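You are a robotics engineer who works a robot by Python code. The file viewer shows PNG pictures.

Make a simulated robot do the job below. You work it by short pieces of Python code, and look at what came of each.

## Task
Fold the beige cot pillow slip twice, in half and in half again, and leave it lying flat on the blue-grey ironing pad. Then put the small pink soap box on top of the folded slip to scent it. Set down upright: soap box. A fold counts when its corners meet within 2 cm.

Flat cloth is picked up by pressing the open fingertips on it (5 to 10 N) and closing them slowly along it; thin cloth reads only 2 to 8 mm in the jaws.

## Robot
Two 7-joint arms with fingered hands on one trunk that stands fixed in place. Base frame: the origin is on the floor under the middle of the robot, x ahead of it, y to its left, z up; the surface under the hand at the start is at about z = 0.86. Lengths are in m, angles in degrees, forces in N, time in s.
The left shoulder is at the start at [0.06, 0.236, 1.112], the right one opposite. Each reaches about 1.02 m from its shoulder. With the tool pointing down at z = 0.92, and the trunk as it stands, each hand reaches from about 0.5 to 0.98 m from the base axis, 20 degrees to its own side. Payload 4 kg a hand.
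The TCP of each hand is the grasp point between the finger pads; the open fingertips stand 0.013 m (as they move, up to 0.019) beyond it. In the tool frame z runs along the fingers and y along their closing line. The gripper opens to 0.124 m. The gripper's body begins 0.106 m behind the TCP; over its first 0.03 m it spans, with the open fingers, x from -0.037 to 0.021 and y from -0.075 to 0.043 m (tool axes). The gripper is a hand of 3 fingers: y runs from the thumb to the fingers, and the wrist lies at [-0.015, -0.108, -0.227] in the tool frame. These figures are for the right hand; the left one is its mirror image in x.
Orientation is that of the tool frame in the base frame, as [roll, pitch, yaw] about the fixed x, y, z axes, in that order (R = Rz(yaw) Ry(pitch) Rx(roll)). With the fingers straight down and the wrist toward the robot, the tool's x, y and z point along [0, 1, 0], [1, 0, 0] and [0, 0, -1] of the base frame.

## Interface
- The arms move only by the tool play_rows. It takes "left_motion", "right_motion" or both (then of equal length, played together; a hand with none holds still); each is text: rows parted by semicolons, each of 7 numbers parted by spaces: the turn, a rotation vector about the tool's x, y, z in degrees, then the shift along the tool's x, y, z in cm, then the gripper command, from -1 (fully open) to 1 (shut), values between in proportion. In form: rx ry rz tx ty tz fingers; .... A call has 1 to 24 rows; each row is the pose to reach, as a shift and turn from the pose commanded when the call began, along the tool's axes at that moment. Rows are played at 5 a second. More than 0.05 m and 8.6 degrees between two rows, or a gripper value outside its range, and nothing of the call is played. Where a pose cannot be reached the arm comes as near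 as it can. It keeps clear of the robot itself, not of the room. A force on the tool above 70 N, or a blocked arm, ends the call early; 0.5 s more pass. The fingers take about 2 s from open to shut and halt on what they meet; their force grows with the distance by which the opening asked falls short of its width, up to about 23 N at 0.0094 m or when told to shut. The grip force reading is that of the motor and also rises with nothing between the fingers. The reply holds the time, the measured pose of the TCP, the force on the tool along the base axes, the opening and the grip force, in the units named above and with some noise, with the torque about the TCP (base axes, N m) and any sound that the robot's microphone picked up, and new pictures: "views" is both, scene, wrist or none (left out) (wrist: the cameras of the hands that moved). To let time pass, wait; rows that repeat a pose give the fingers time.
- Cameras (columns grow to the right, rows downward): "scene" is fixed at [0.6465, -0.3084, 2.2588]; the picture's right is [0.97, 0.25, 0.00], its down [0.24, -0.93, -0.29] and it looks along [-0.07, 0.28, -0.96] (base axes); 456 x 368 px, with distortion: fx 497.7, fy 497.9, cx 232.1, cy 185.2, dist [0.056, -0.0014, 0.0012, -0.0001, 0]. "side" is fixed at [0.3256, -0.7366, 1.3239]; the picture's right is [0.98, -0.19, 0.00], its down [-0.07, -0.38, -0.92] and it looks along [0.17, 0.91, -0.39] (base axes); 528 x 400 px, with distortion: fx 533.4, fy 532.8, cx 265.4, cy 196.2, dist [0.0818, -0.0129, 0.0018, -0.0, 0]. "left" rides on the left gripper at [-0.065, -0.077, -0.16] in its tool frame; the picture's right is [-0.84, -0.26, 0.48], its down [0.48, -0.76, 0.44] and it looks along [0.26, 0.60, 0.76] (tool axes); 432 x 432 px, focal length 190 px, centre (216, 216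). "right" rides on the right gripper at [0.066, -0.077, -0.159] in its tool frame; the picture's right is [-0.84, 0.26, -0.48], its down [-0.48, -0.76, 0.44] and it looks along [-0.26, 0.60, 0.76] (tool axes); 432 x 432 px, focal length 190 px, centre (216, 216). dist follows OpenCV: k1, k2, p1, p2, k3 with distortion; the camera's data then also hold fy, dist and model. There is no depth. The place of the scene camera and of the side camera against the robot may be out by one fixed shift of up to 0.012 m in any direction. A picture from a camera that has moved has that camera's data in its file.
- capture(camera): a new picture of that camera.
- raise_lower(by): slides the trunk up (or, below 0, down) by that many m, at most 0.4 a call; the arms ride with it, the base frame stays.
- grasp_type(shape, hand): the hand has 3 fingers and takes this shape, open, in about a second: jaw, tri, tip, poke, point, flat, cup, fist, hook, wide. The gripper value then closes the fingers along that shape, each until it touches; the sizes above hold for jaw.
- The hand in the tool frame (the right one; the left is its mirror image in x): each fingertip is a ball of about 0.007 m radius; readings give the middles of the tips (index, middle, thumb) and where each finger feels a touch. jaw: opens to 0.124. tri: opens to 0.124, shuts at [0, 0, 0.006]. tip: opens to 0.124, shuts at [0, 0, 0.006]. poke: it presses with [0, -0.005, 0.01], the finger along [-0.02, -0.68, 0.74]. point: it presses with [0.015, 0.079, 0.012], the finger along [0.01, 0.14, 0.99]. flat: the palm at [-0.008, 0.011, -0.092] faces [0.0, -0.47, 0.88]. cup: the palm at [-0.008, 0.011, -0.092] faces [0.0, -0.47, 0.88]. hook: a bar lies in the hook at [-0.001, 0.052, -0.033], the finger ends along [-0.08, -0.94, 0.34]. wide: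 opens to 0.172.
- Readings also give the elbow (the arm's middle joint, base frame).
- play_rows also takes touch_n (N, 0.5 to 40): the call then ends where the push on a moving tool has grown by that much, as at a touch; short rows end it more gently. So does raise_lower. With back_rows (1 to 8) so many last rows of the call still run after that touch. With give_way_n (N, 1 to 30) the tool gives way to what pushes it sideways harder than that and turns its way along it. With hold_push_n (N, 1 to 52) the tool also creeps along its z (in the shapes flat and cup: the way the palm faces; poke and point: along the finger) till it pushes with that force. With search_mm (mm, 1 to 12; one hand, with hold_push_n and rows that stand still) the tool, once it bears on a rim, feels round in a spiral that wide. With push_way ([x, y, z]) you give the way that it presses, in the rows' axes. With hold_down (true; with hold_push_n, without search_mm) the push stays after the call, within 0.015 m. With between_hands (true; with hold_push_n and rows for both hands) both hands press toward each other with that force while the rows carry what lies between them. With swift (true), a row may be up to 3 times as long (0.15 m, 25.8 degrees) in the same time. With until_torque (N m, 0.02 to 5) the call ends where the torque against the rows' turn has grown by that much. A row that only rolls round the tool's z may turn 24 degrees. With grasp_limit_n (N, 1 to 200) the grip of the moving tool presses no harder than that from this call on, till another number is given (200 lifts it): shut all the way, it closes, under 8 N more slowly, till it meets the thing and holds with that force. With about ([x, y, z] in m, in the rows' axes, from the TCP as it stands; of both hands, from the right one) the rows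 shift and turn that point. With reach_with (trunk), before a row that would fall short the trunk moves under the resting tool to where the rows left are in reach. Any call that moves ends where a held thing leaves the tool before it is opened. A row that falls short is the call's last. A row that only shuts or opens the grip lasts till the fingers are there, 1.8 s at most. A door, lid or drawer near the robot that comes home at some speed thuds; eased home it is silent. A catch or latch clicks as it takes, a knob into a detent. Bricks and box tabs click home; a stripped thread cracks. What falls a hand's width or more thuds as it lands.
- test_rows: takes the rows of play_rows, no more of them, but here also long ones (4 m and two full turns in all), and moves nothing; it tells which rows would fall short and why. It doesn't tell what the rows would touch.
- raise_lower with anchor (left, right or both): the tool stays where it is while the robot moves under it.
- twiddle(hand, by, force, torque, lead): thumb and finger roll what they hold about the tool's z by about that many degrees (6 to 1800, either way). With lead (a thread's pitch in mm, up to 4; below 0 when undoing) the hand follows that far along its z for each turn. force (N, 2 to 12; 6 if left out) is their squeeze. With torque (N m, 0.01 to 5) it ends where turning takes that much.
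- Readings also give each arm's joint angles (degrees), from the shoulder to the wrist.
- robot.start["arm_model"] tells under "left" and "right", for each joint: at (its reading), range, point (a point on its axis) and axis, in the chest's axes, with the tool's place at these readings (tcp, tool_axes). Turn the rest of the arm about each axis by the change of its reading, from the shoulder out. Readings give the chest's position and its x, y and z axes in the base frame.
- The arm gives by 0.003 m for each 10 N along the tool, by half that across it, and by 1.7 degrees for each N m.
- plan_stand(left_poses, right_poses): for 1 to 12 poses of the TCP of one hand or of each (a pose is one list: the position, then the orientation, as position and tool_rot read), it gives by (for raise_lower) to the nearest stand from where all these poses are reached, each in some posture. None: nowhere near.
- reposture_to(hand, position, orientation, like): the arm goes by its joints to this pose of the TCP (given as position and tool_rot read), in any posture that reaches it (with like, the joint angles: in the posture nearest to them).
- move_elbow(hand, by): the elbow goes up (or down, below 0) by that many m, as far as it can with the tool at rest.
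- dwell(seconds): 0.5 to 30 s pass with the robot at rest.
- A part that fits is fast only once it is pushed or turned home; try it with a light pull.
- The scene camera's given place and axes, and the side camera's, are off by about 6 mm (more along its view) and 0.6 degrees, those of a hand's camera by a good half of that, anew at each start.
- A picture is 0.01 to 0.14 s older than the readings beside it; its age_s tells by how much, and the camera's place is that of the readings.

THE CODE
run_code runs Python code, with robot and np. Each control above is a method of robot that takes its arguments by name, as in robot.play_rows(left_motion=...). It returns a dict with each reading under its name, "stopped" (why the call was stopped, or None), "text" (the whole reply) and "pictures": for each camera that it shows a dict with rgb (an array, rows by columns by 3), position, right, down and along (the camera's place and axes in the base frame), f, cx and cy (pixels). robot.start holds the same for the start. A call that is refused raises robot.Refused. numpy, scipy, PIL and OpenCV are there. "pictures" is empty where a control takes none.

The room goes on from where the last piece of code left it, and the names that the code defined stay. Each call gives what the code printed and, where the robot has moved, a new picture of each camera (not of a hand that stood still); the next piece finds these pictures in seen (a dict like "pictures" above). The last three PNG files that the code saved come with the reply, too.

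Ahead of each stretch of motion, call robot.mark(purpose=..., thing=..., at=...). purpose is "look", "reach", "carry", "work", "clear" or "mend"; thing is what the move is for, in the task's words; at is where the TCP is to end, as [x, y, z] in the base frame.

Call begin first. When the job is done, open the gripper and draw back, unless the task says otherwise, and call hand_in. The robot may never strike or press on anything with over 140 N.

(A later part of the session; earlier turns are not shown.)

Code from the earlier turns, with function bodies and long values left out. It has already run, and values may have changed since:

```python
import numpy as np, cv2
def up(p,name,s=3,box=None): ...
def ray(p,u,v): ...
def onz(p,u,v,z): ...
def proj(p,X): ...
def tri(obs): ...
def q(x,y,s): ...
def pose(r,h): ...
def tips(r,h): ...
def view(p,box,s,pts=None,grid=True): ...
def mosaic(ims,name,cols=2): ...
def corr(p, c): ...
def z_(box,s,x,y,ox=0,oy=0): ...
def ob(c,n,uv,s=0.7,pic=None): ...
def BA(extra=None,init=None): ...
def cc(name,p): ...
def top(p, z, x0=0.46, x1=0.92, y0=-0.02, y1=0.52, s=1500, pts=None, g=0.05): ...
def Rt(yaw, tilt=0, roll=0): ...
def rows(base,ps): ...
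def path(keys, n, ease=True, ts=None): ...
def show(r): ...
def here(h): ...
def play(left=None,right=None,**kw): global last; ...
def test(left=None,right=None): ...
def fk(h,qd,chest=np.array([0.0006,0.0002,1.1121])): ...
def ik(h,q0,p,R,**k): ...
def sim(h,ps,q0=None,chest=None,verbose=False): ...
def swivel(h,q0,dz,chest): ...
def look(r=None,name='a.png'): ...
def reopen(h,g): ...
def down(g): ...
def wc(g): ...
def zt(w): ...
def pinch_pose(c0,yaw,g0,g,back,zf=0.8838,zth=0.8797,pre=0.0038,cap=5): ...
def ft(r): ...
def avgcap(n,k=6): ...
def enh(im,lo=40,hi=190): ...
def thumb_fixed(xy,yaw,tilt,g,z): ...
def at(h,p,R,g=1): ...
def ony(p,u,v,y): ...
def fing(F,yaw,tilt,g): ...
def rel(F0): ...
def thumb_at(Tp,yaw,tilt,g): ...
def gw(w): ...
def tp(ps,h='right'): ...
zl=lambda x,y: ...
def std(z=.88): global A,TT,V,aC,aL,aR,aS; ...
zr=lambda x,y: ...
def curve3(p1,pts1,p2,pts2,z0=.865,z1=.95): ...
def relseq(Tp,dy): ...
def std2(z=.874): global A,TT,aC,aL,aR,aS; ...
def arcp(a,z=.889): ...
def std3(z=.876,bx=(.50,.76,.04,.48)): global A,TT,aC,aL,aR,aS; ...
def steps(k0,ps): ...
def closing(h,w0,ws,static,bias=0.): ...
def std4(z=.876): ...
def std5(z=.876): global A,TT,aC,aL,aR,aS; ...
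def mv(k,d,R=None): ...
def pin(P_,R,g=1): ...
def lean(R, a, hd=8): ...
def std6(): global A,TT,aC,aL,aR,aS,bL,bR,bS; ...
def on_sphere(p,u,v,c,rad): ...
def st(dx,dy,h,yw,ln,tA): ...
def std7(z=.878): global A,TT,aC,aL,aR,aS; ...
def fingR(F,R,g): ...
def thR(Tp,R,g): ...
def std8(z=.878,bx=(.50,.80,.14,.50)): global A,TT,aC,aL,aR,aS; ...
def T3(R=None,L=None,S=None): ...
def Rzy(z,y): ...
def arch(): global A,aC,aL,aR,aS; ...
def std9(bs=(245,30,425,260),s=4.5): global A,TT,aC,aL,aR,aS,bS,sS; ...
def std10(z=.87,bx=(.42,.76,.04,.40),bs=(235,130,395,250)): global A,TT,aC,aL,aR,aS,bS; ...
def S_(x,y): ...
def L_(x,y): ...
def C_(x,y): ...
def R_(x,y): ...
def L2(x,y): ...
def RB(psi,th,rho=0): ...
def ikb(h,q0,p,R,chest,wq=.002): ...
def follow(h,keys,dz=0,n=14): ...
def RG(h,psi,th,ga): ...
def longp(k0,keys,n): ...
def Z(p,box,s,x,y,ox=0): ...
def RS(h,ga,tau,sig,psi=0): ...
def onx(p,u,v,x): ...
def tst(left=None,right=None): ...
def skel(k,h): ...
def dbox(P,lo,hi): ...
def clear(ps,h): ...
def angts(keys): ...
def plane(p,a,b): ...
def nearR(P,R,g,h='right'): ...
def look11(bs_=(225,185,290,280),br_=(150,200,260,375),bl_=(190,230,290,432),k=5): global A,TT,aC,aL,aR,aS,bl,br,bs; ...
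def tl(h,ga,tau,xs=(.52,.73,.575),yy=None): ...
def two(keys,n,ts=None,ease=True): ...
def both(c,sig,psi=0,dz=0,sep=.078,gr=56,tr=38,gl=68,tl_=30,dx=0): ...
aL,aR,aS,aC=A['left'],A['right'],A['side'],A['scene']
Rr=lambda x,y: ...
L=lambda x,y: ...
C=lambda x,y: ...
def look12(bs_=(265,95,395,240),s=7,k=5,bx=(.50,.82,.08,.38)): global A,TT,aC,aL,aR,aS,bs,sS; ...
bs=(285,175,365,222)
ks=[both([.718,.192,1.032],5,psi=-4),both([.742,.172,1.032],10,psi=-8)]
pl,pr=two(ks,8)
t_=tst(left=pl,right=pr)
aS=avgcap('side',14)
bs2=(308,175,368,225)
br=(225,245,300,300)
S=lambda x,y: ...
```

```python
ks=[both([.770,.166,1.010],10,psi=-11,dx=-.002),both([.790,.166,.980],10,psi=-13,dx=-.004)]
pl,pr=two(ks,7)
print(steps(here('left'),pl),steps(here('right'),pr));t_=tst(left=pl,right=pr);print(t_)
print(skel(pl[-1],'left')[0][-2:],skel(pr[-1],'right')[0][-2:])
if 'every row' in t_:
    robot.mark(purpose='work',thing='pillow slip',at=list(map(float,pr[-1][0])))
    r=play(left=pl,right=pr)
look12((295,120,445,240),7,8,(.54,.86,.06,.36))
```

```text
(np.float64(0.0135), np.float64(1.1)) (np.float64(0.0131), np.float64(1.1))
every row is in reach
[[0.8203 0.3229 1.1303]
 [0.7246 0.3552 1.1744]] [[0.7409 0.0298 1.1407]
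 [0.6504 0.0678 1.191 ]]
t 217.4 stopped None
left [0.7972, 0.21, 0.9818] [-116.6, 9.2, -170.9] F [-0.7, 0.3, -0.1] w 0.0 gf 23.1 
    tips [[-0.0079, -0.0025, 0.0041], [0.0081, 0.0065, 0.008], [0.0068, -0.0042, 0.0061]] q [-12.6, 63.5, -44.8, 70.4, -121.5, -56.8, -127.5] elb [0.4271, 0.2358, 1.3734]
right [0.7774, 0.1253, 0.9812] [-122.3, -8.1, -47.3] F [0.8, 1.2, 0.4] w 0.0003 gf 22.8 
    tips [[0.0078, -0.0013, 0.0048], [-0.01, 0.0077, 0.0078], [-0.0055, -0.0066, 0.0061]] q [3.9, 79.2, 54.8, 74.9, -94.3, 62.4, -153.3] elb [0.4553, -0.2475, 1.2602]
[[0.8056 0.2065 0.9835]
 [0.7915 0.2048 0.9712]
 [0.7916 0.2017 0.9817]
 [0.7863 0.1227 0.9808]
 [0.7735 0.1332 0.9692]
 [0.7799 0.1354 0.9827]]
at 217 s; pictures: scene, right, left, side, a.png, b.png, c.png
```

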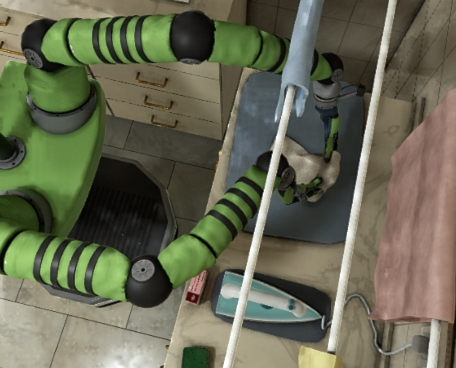

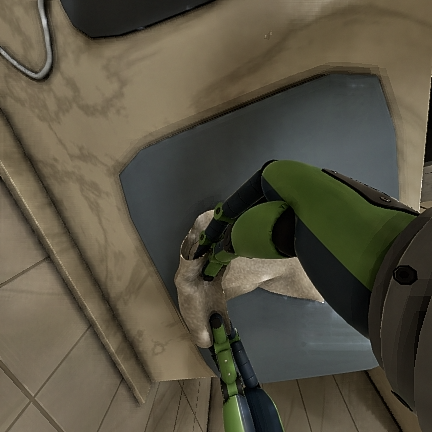

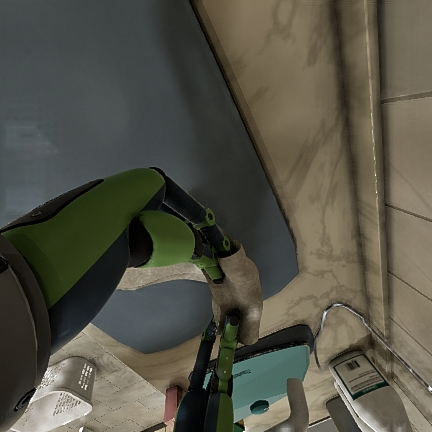

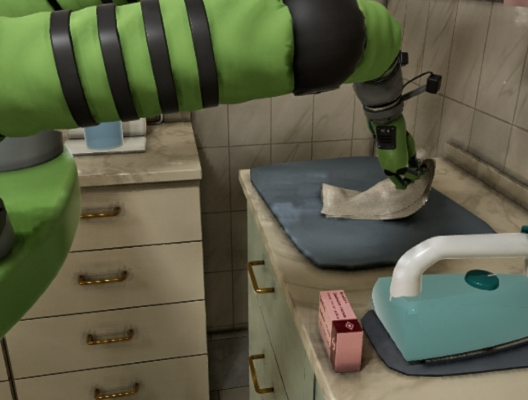

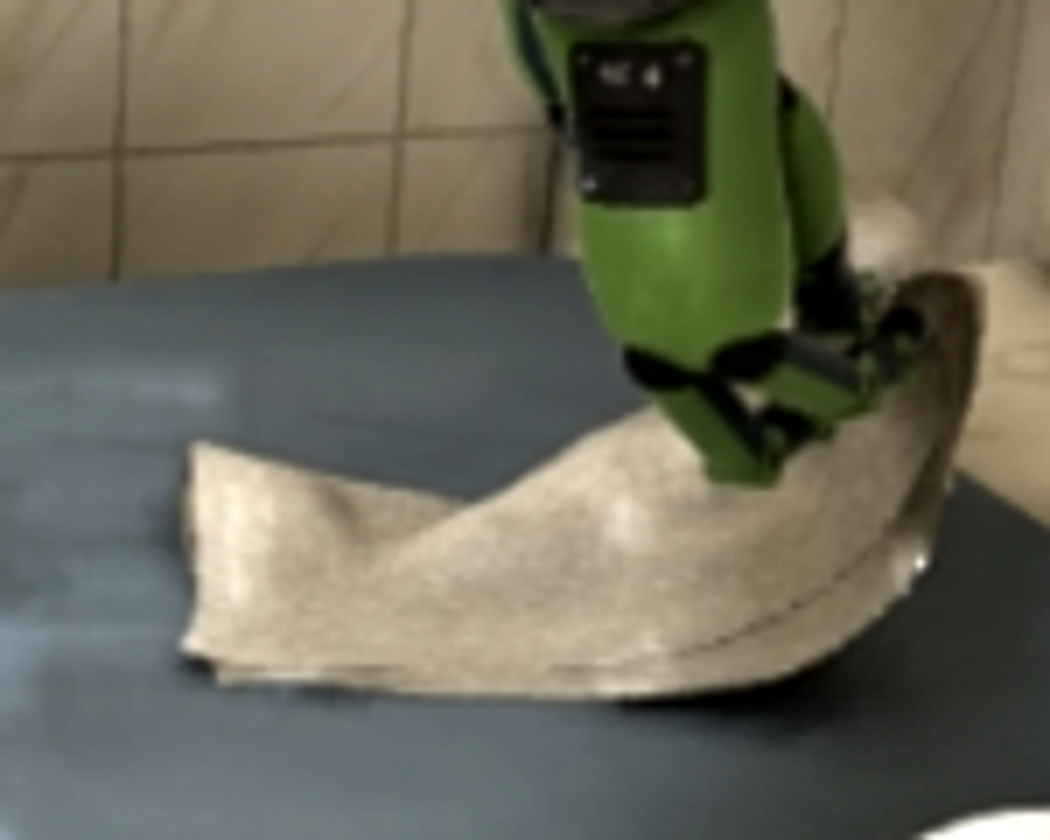

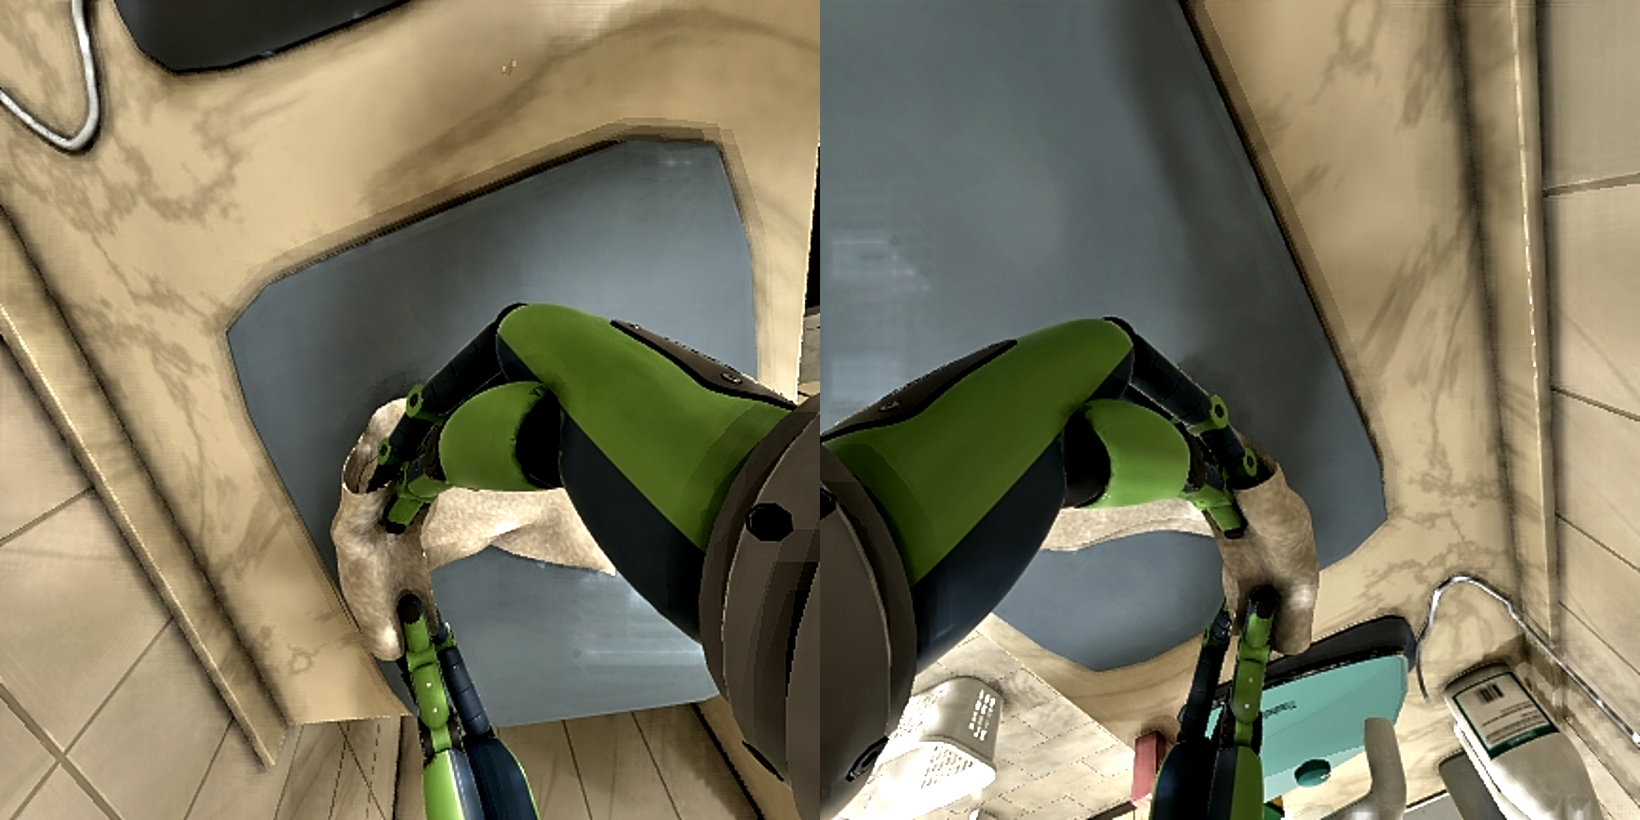

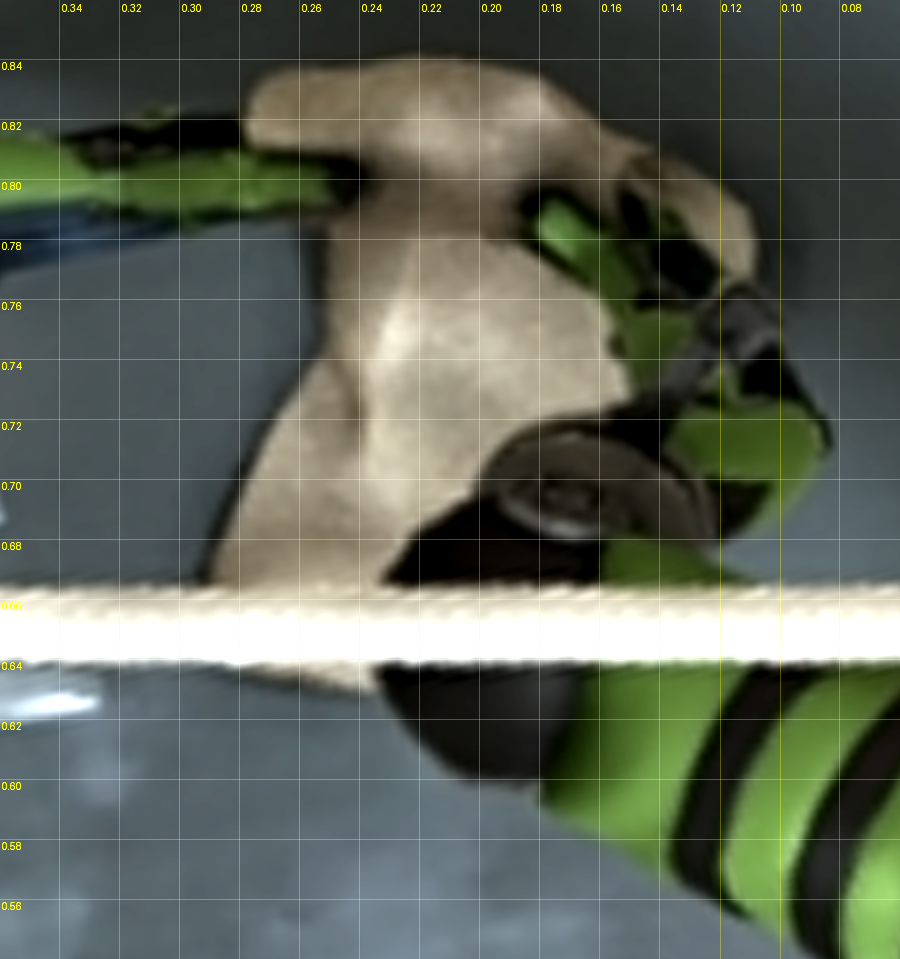

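```python
ks=[both([.757,.178,.988],5,psi=-14,dx=-.005),both([.712,.194,.975],-2,psi=-15,dx=-.006)]
pl,pr=two(ks,8)
print(steps(here('left'),pl),steps(here('right'),pr));t_=tst(left=pl,right=pr);print(t_)
if 'every row' in t_:
    robot.mark(purpose='work',thing='pillow slip',at=list(map(float,pr[-1][0])))
    r=play(left=pl,right=pr)
look12((295,120,445,240),7,8,(.54,.86,.06,.36))
```

```text
(np.float64(0.0136), np.float64(2.0)) (np.float64(0.0138), np.float64(2.0))
every row is in reach
t 219.6 stopped None
left [0.7209, 0.2391, 0.9775] [-120.9, -1.5, -172.7] F [-0.1, -1.3, -0.1] w 0.0 gf 22.9 
    tips [[-0.0079, -0.0025, 0.0041], [0.0081, 0.0065, 0.008], [0.0068, -0.0042, 0.0061]] q [-15.9, 60.8, -50.6, 78.6, -128.4, -63.6, -125.9] elb [0.4152, 0.2296, 1.3964]
right [0.7007, 0.153, 0.978] [-129.1, 1.8, -49.0] F [0.4, 1.9, 0.4] w 0.0003 gf 23.0 
    tips [[0.0078, -0.0013, 0.0048], [-0.01, 0.0077, 0.0078], [-0.0055, -0.0066, 0.0061]] q [4.0, 79.4, 58.2, 80.3, -85.5, 67.2, -148.0] elb [0.4562, -0.246, 1.2603]
[[0.7293 0.2353 0.9773]
 [0.7131 0.2345 0.968 ]
 [0.7151 0.2309 0.9781]
 [0.7092 0.1501 0.9757]
 [0.6948 0.1616 0.9674]
 [0.7038 0.163  0.9794]]
at 220 s; pictures: scene, right, left, side, a.png, b.png, c.png
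```

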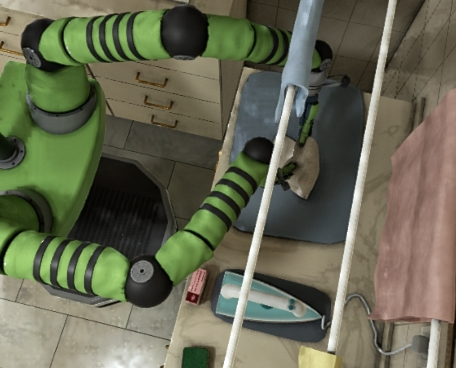

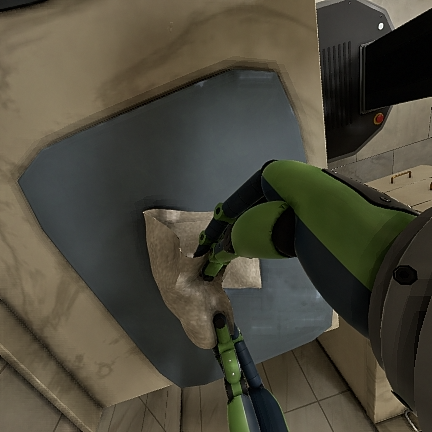

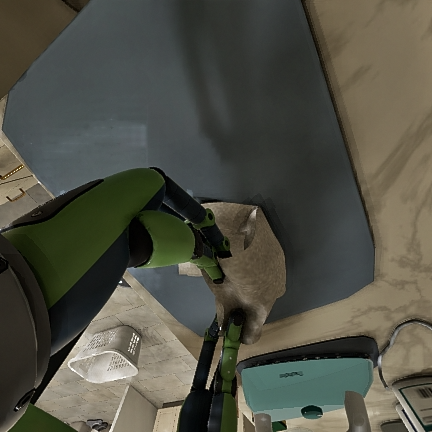

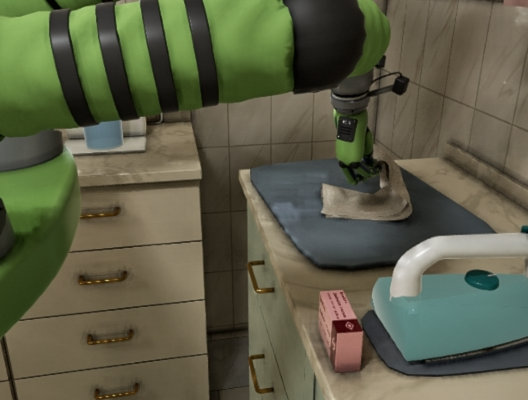

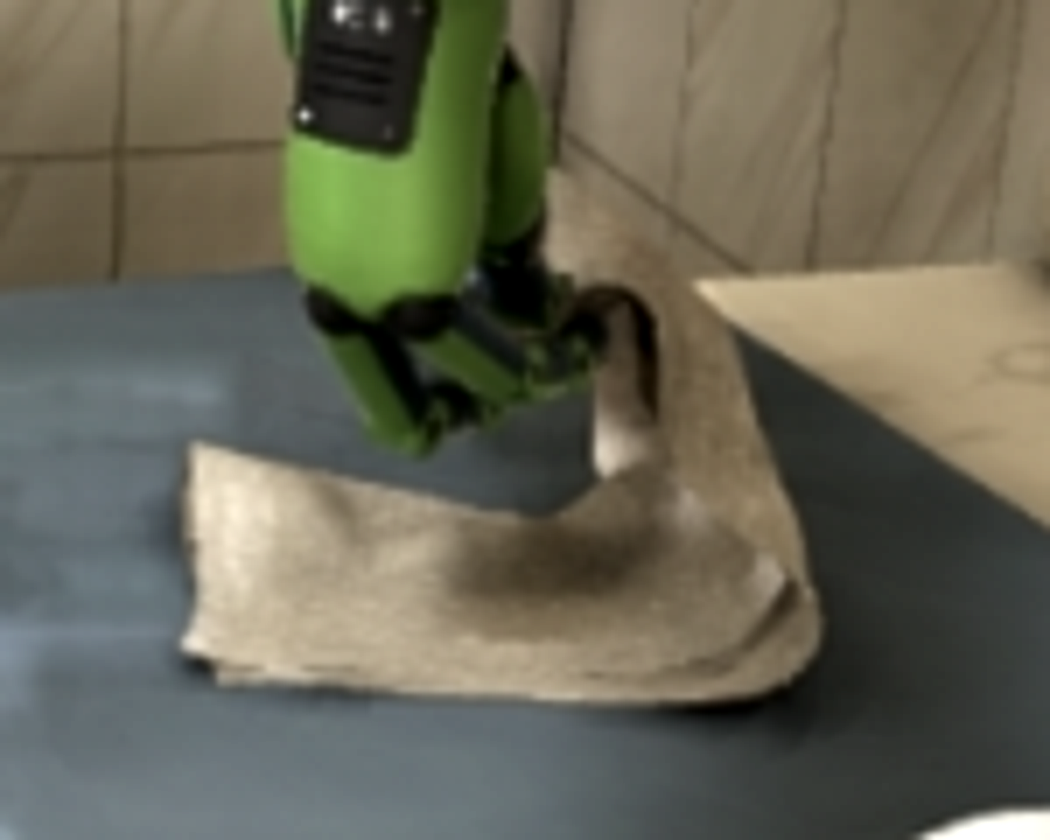

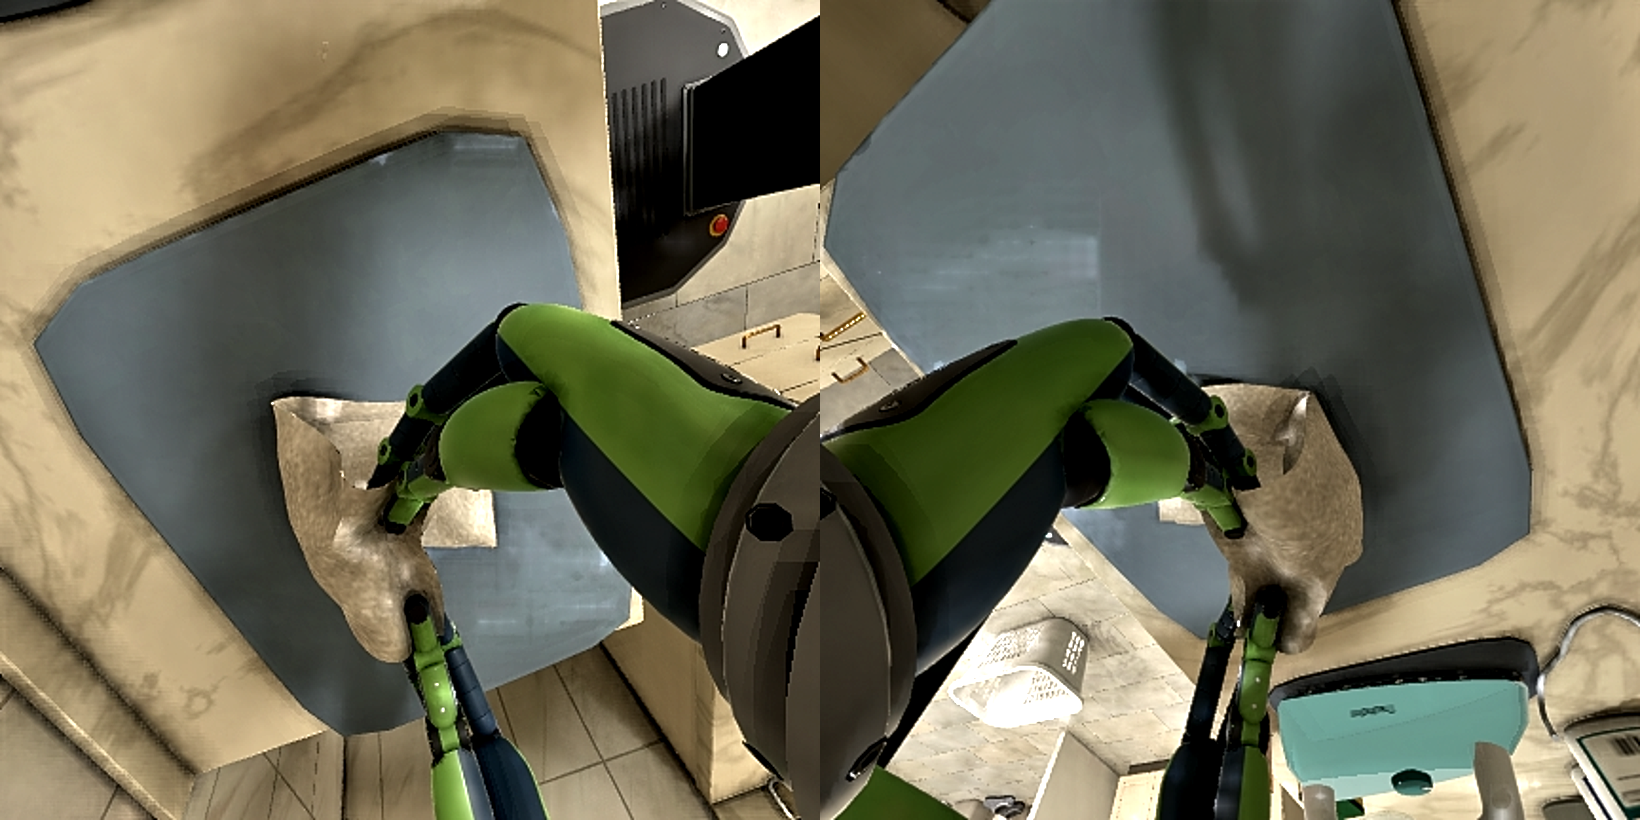

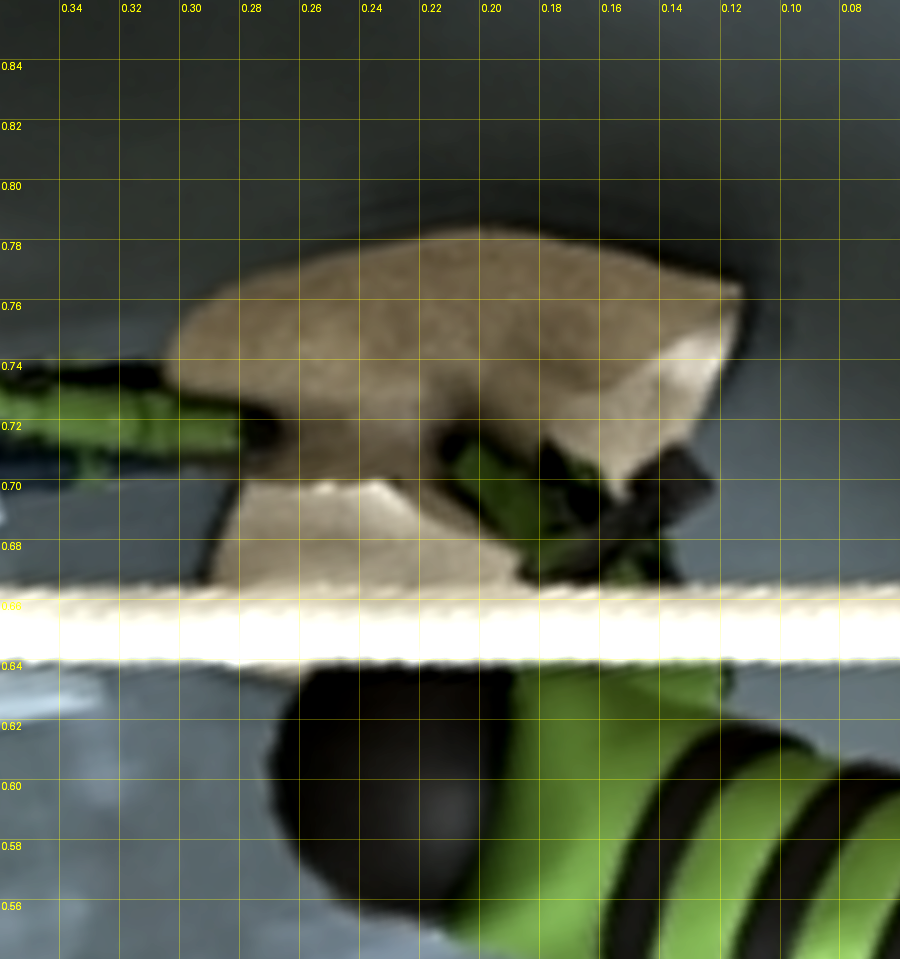

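```python
aS=avgcap('side',12);aL=avgcap('left',10);aR=avgcap('right',10)
bs2=(312,200,352,228);bl=(170,255,210,285)
mosaic([enh(view(aS,bs2,20),10,200),enh(view(aL,bl,19),10,170)],'a.png')
bl2=(190,190,300,350);br=(130,195,275,360)
mosaic([enh(view(aR,br,5.5),10,150),enh(view(aL,bl2,5.5),10,150)],'b.png')
print('kink',[onz(*Z(aL,(0,0),1.9,1305,392,820),z).round(3).tolist() for z in(.875,.885,.895)])
print('free bend',tri([Z(aR,(0,0),1.9,272,402),Z(aS,(295,120),7,820,630)]))
print('LC',tri([Z(aR,(0,0),1.9,495,546),Z(aS,(295,120),7,195,442)]))
```

```text
kink [[0.767, 0.232, 0.875], [0.768, 0.237, 0.885], [0.768, 0.241, 0.895]]
free bend (array([0.7642, 0.1037, 0.9022]), [0.0023, 0.0023])
LC (array([0.6448, 0.2881, 0.8915]), [0.0017, 0.0017])
at 220 s; pictures: a.png, b.png
```

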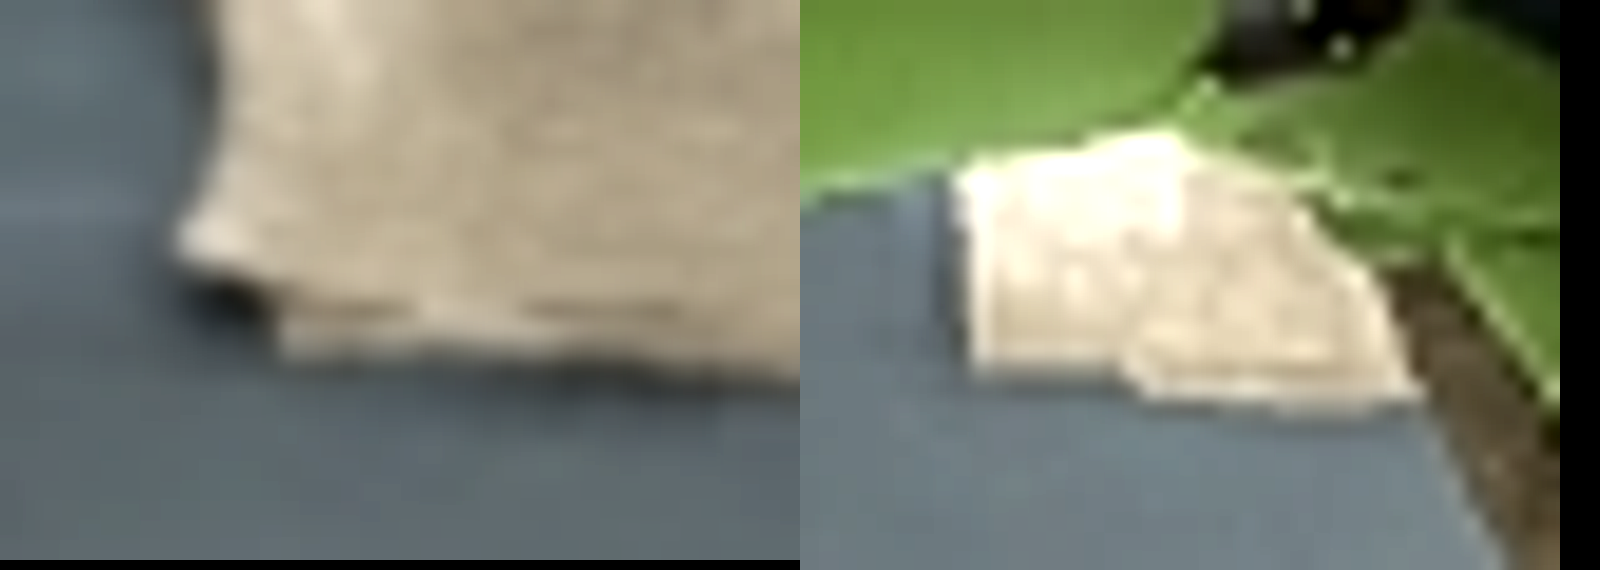

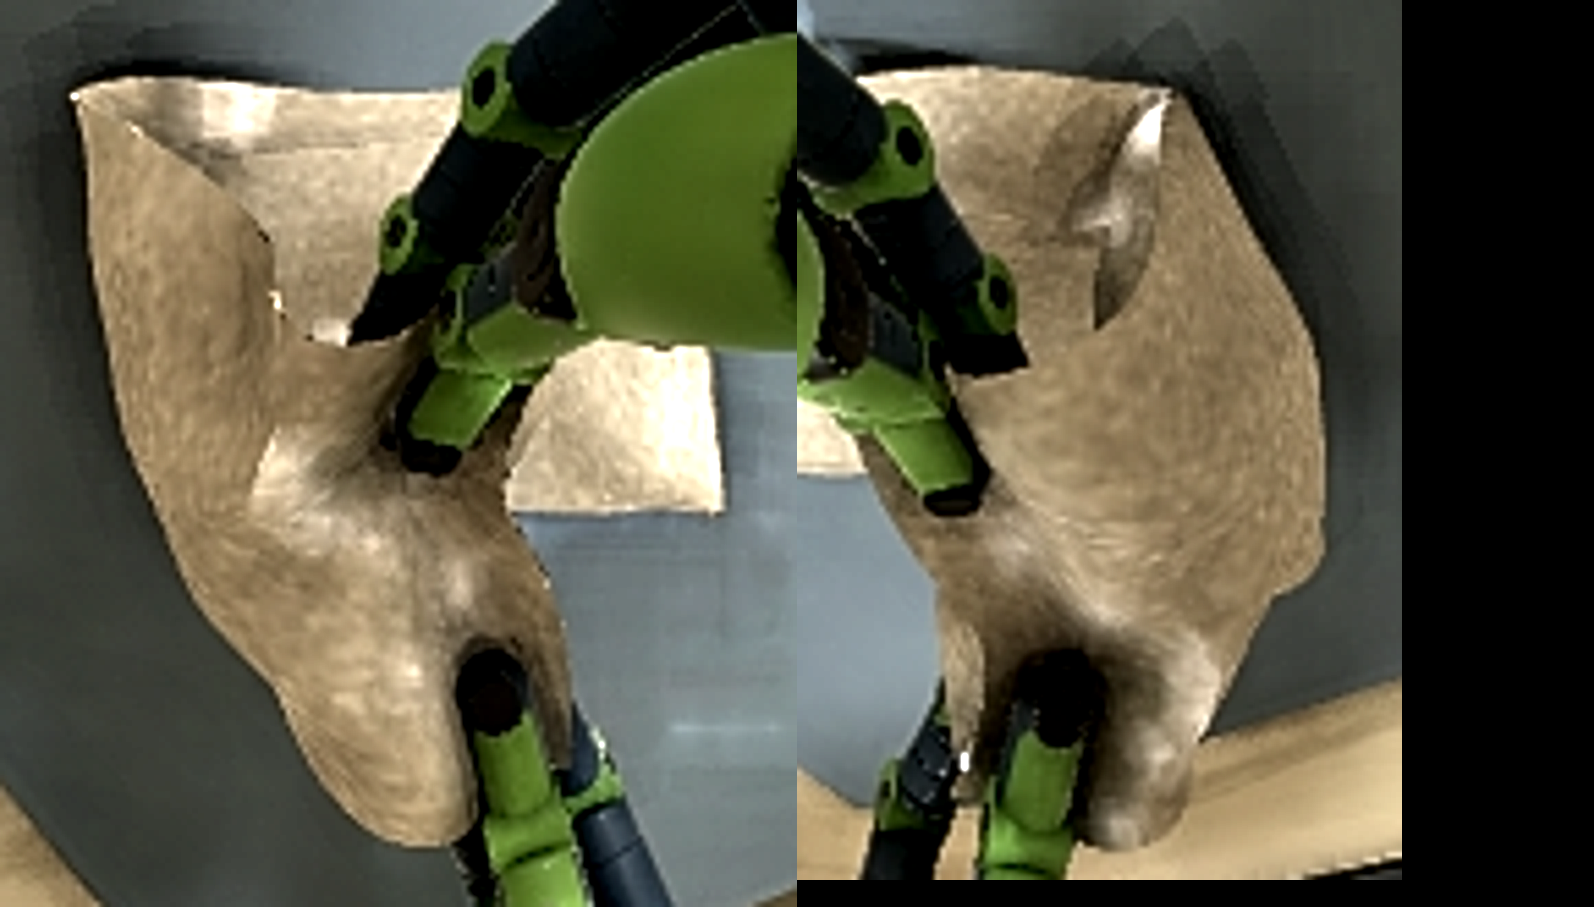

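```python
FL=tri([Z(aS,bs2,20,175,258),Z(aL,bl,19,972,375,800)]);NL=tri([Z(aS,bs2,20,280,358),Z(aL,bl,19,1135,392,800)])
print(FL,NL,np.linalg.norm(FL[0]-NL[0]))
print(onz(*Z(aS,bs2,20,280,358),.874),onz(*Z(aL,bl,19,1135,392,800),.874))
```

```text
(array([0.6056, 0.1688, 0.8794]), [0.0004, 0.0004]) (array([0.6136, 0.1569, 0.8732]), [0.001, 0.001]) 0.0156444445703631
[0.6124 0.1563 0.874 ] [0.6152 0.1572 0.874 ]
at 220 s; pictures: none, as the robot has not moved
```

```python
aC=avgcap('scene',10)
bl2=(195,195,295,275);bs3=(355,135,420,225);bc=(270,125,330,205)
enh(view(aL,bl2,11),15,125).save('a.png')
mosaic([enh(view(aS,bs3,11),20,170),enh(view(aC,bc,12),20,190)],'b.png')
print(aL['position'],aR['position'])
```

```text
[0.7755 0.3436 1.1223] [0.6884 0.0497 1.1364]
at 220 s; pictures: a.png, b.png
```

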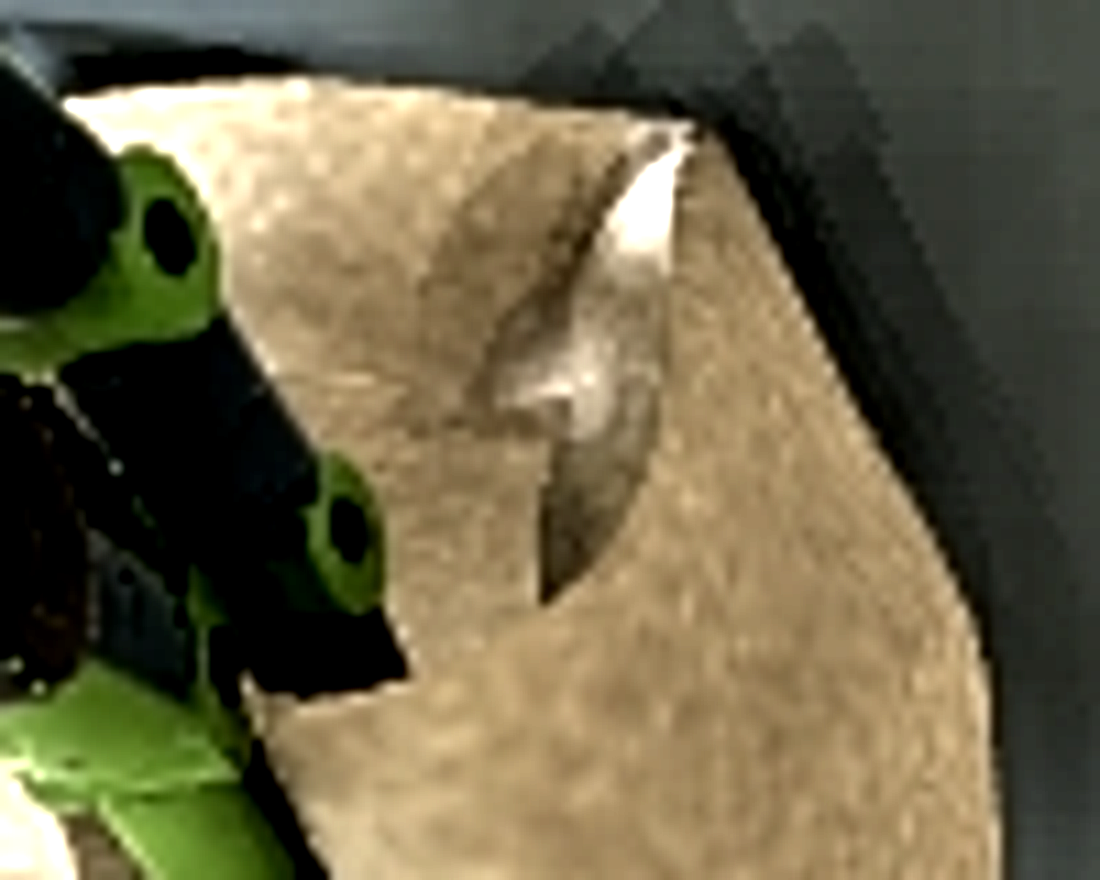

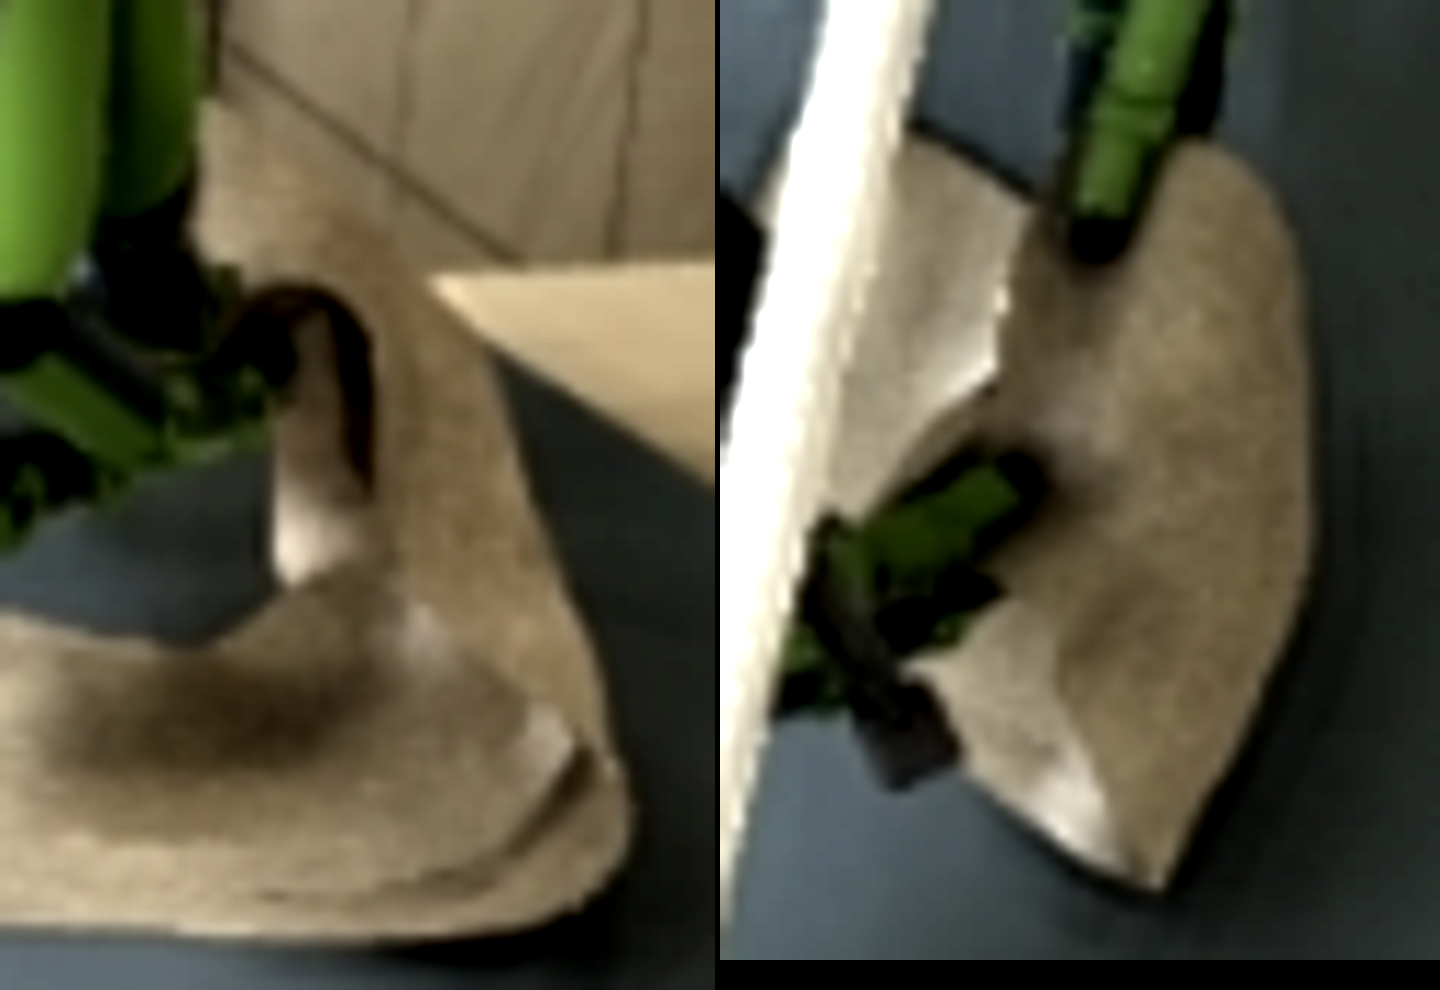

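```python
ks=[both([.755,.177,.975],3,psi=-17,dx=-.002,dz=-.004),both([.800,.160,.946],6,psi=-18,dx=0,dz=-.010)]
pl,pr=two(ks,8)
print(steps(here('left'),pl),steps(here('right'),pr));t_=tst(left=pl,right=pr);print(t_)
if 'every row' in t_:
    robot.mark(purpose='work',thing='pillow slip',at=list(map(float,pr[-1][0])))
    r=play(left=pl,right=pr)
look12((295,120,455,240),6.5,6,(.54,.88,.06,.36))
```

```text
(np.float64(0.017), np.float64(1.7)) (np.float64(0.015), np.float64(1.8))
every row is in reach
t 222.2 stopped None
left [0.8115, 0.2037, 0.9419] [-118.0, 5.5, -176.1] F [0.0, -0.8, -0.4] w 0.0 gf 23.0 
    tips [[-0.0079, -0.0025, 0.0041], [0.0081, 0.0065, 0.008], [0.0068, -0.0042, 0.0061]] q [-8.5, 72.0, -45.3, 56.2, -124.7, -64.2, -123.2] elb [0.4475, 0.2422, 1.3114]
right [0.7843, 0.1223, 0.954] [-124.8, -4.7, -51.8] F [-0.1, 0.7, -0.5] w 0.0003 gf 22.5 
    tips [[0.0078, -0.0013, 0.0048], [-0.01, 0.0077, 0.0078], [-0.0055, -0.0066, 0.0061]] q [2.8, 81.8, 53.8, 70.2, -91.2, 62.9, -152.0] elb [0.4582, -0.2338, 1.2442]
[[0.8196 0.1995 0.9429]
 [0.8046 0.1992 0.9317]
 [0.8052 0.1959 0.9421]
 [0.7929 0.119  0.953 ]
 [0.7803 0.1307 0.9424]
 [0.7877 0.1322 0.9555]]
at 222 s; pictures: scene, right, left, side, a.png, b.png, c.png
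```

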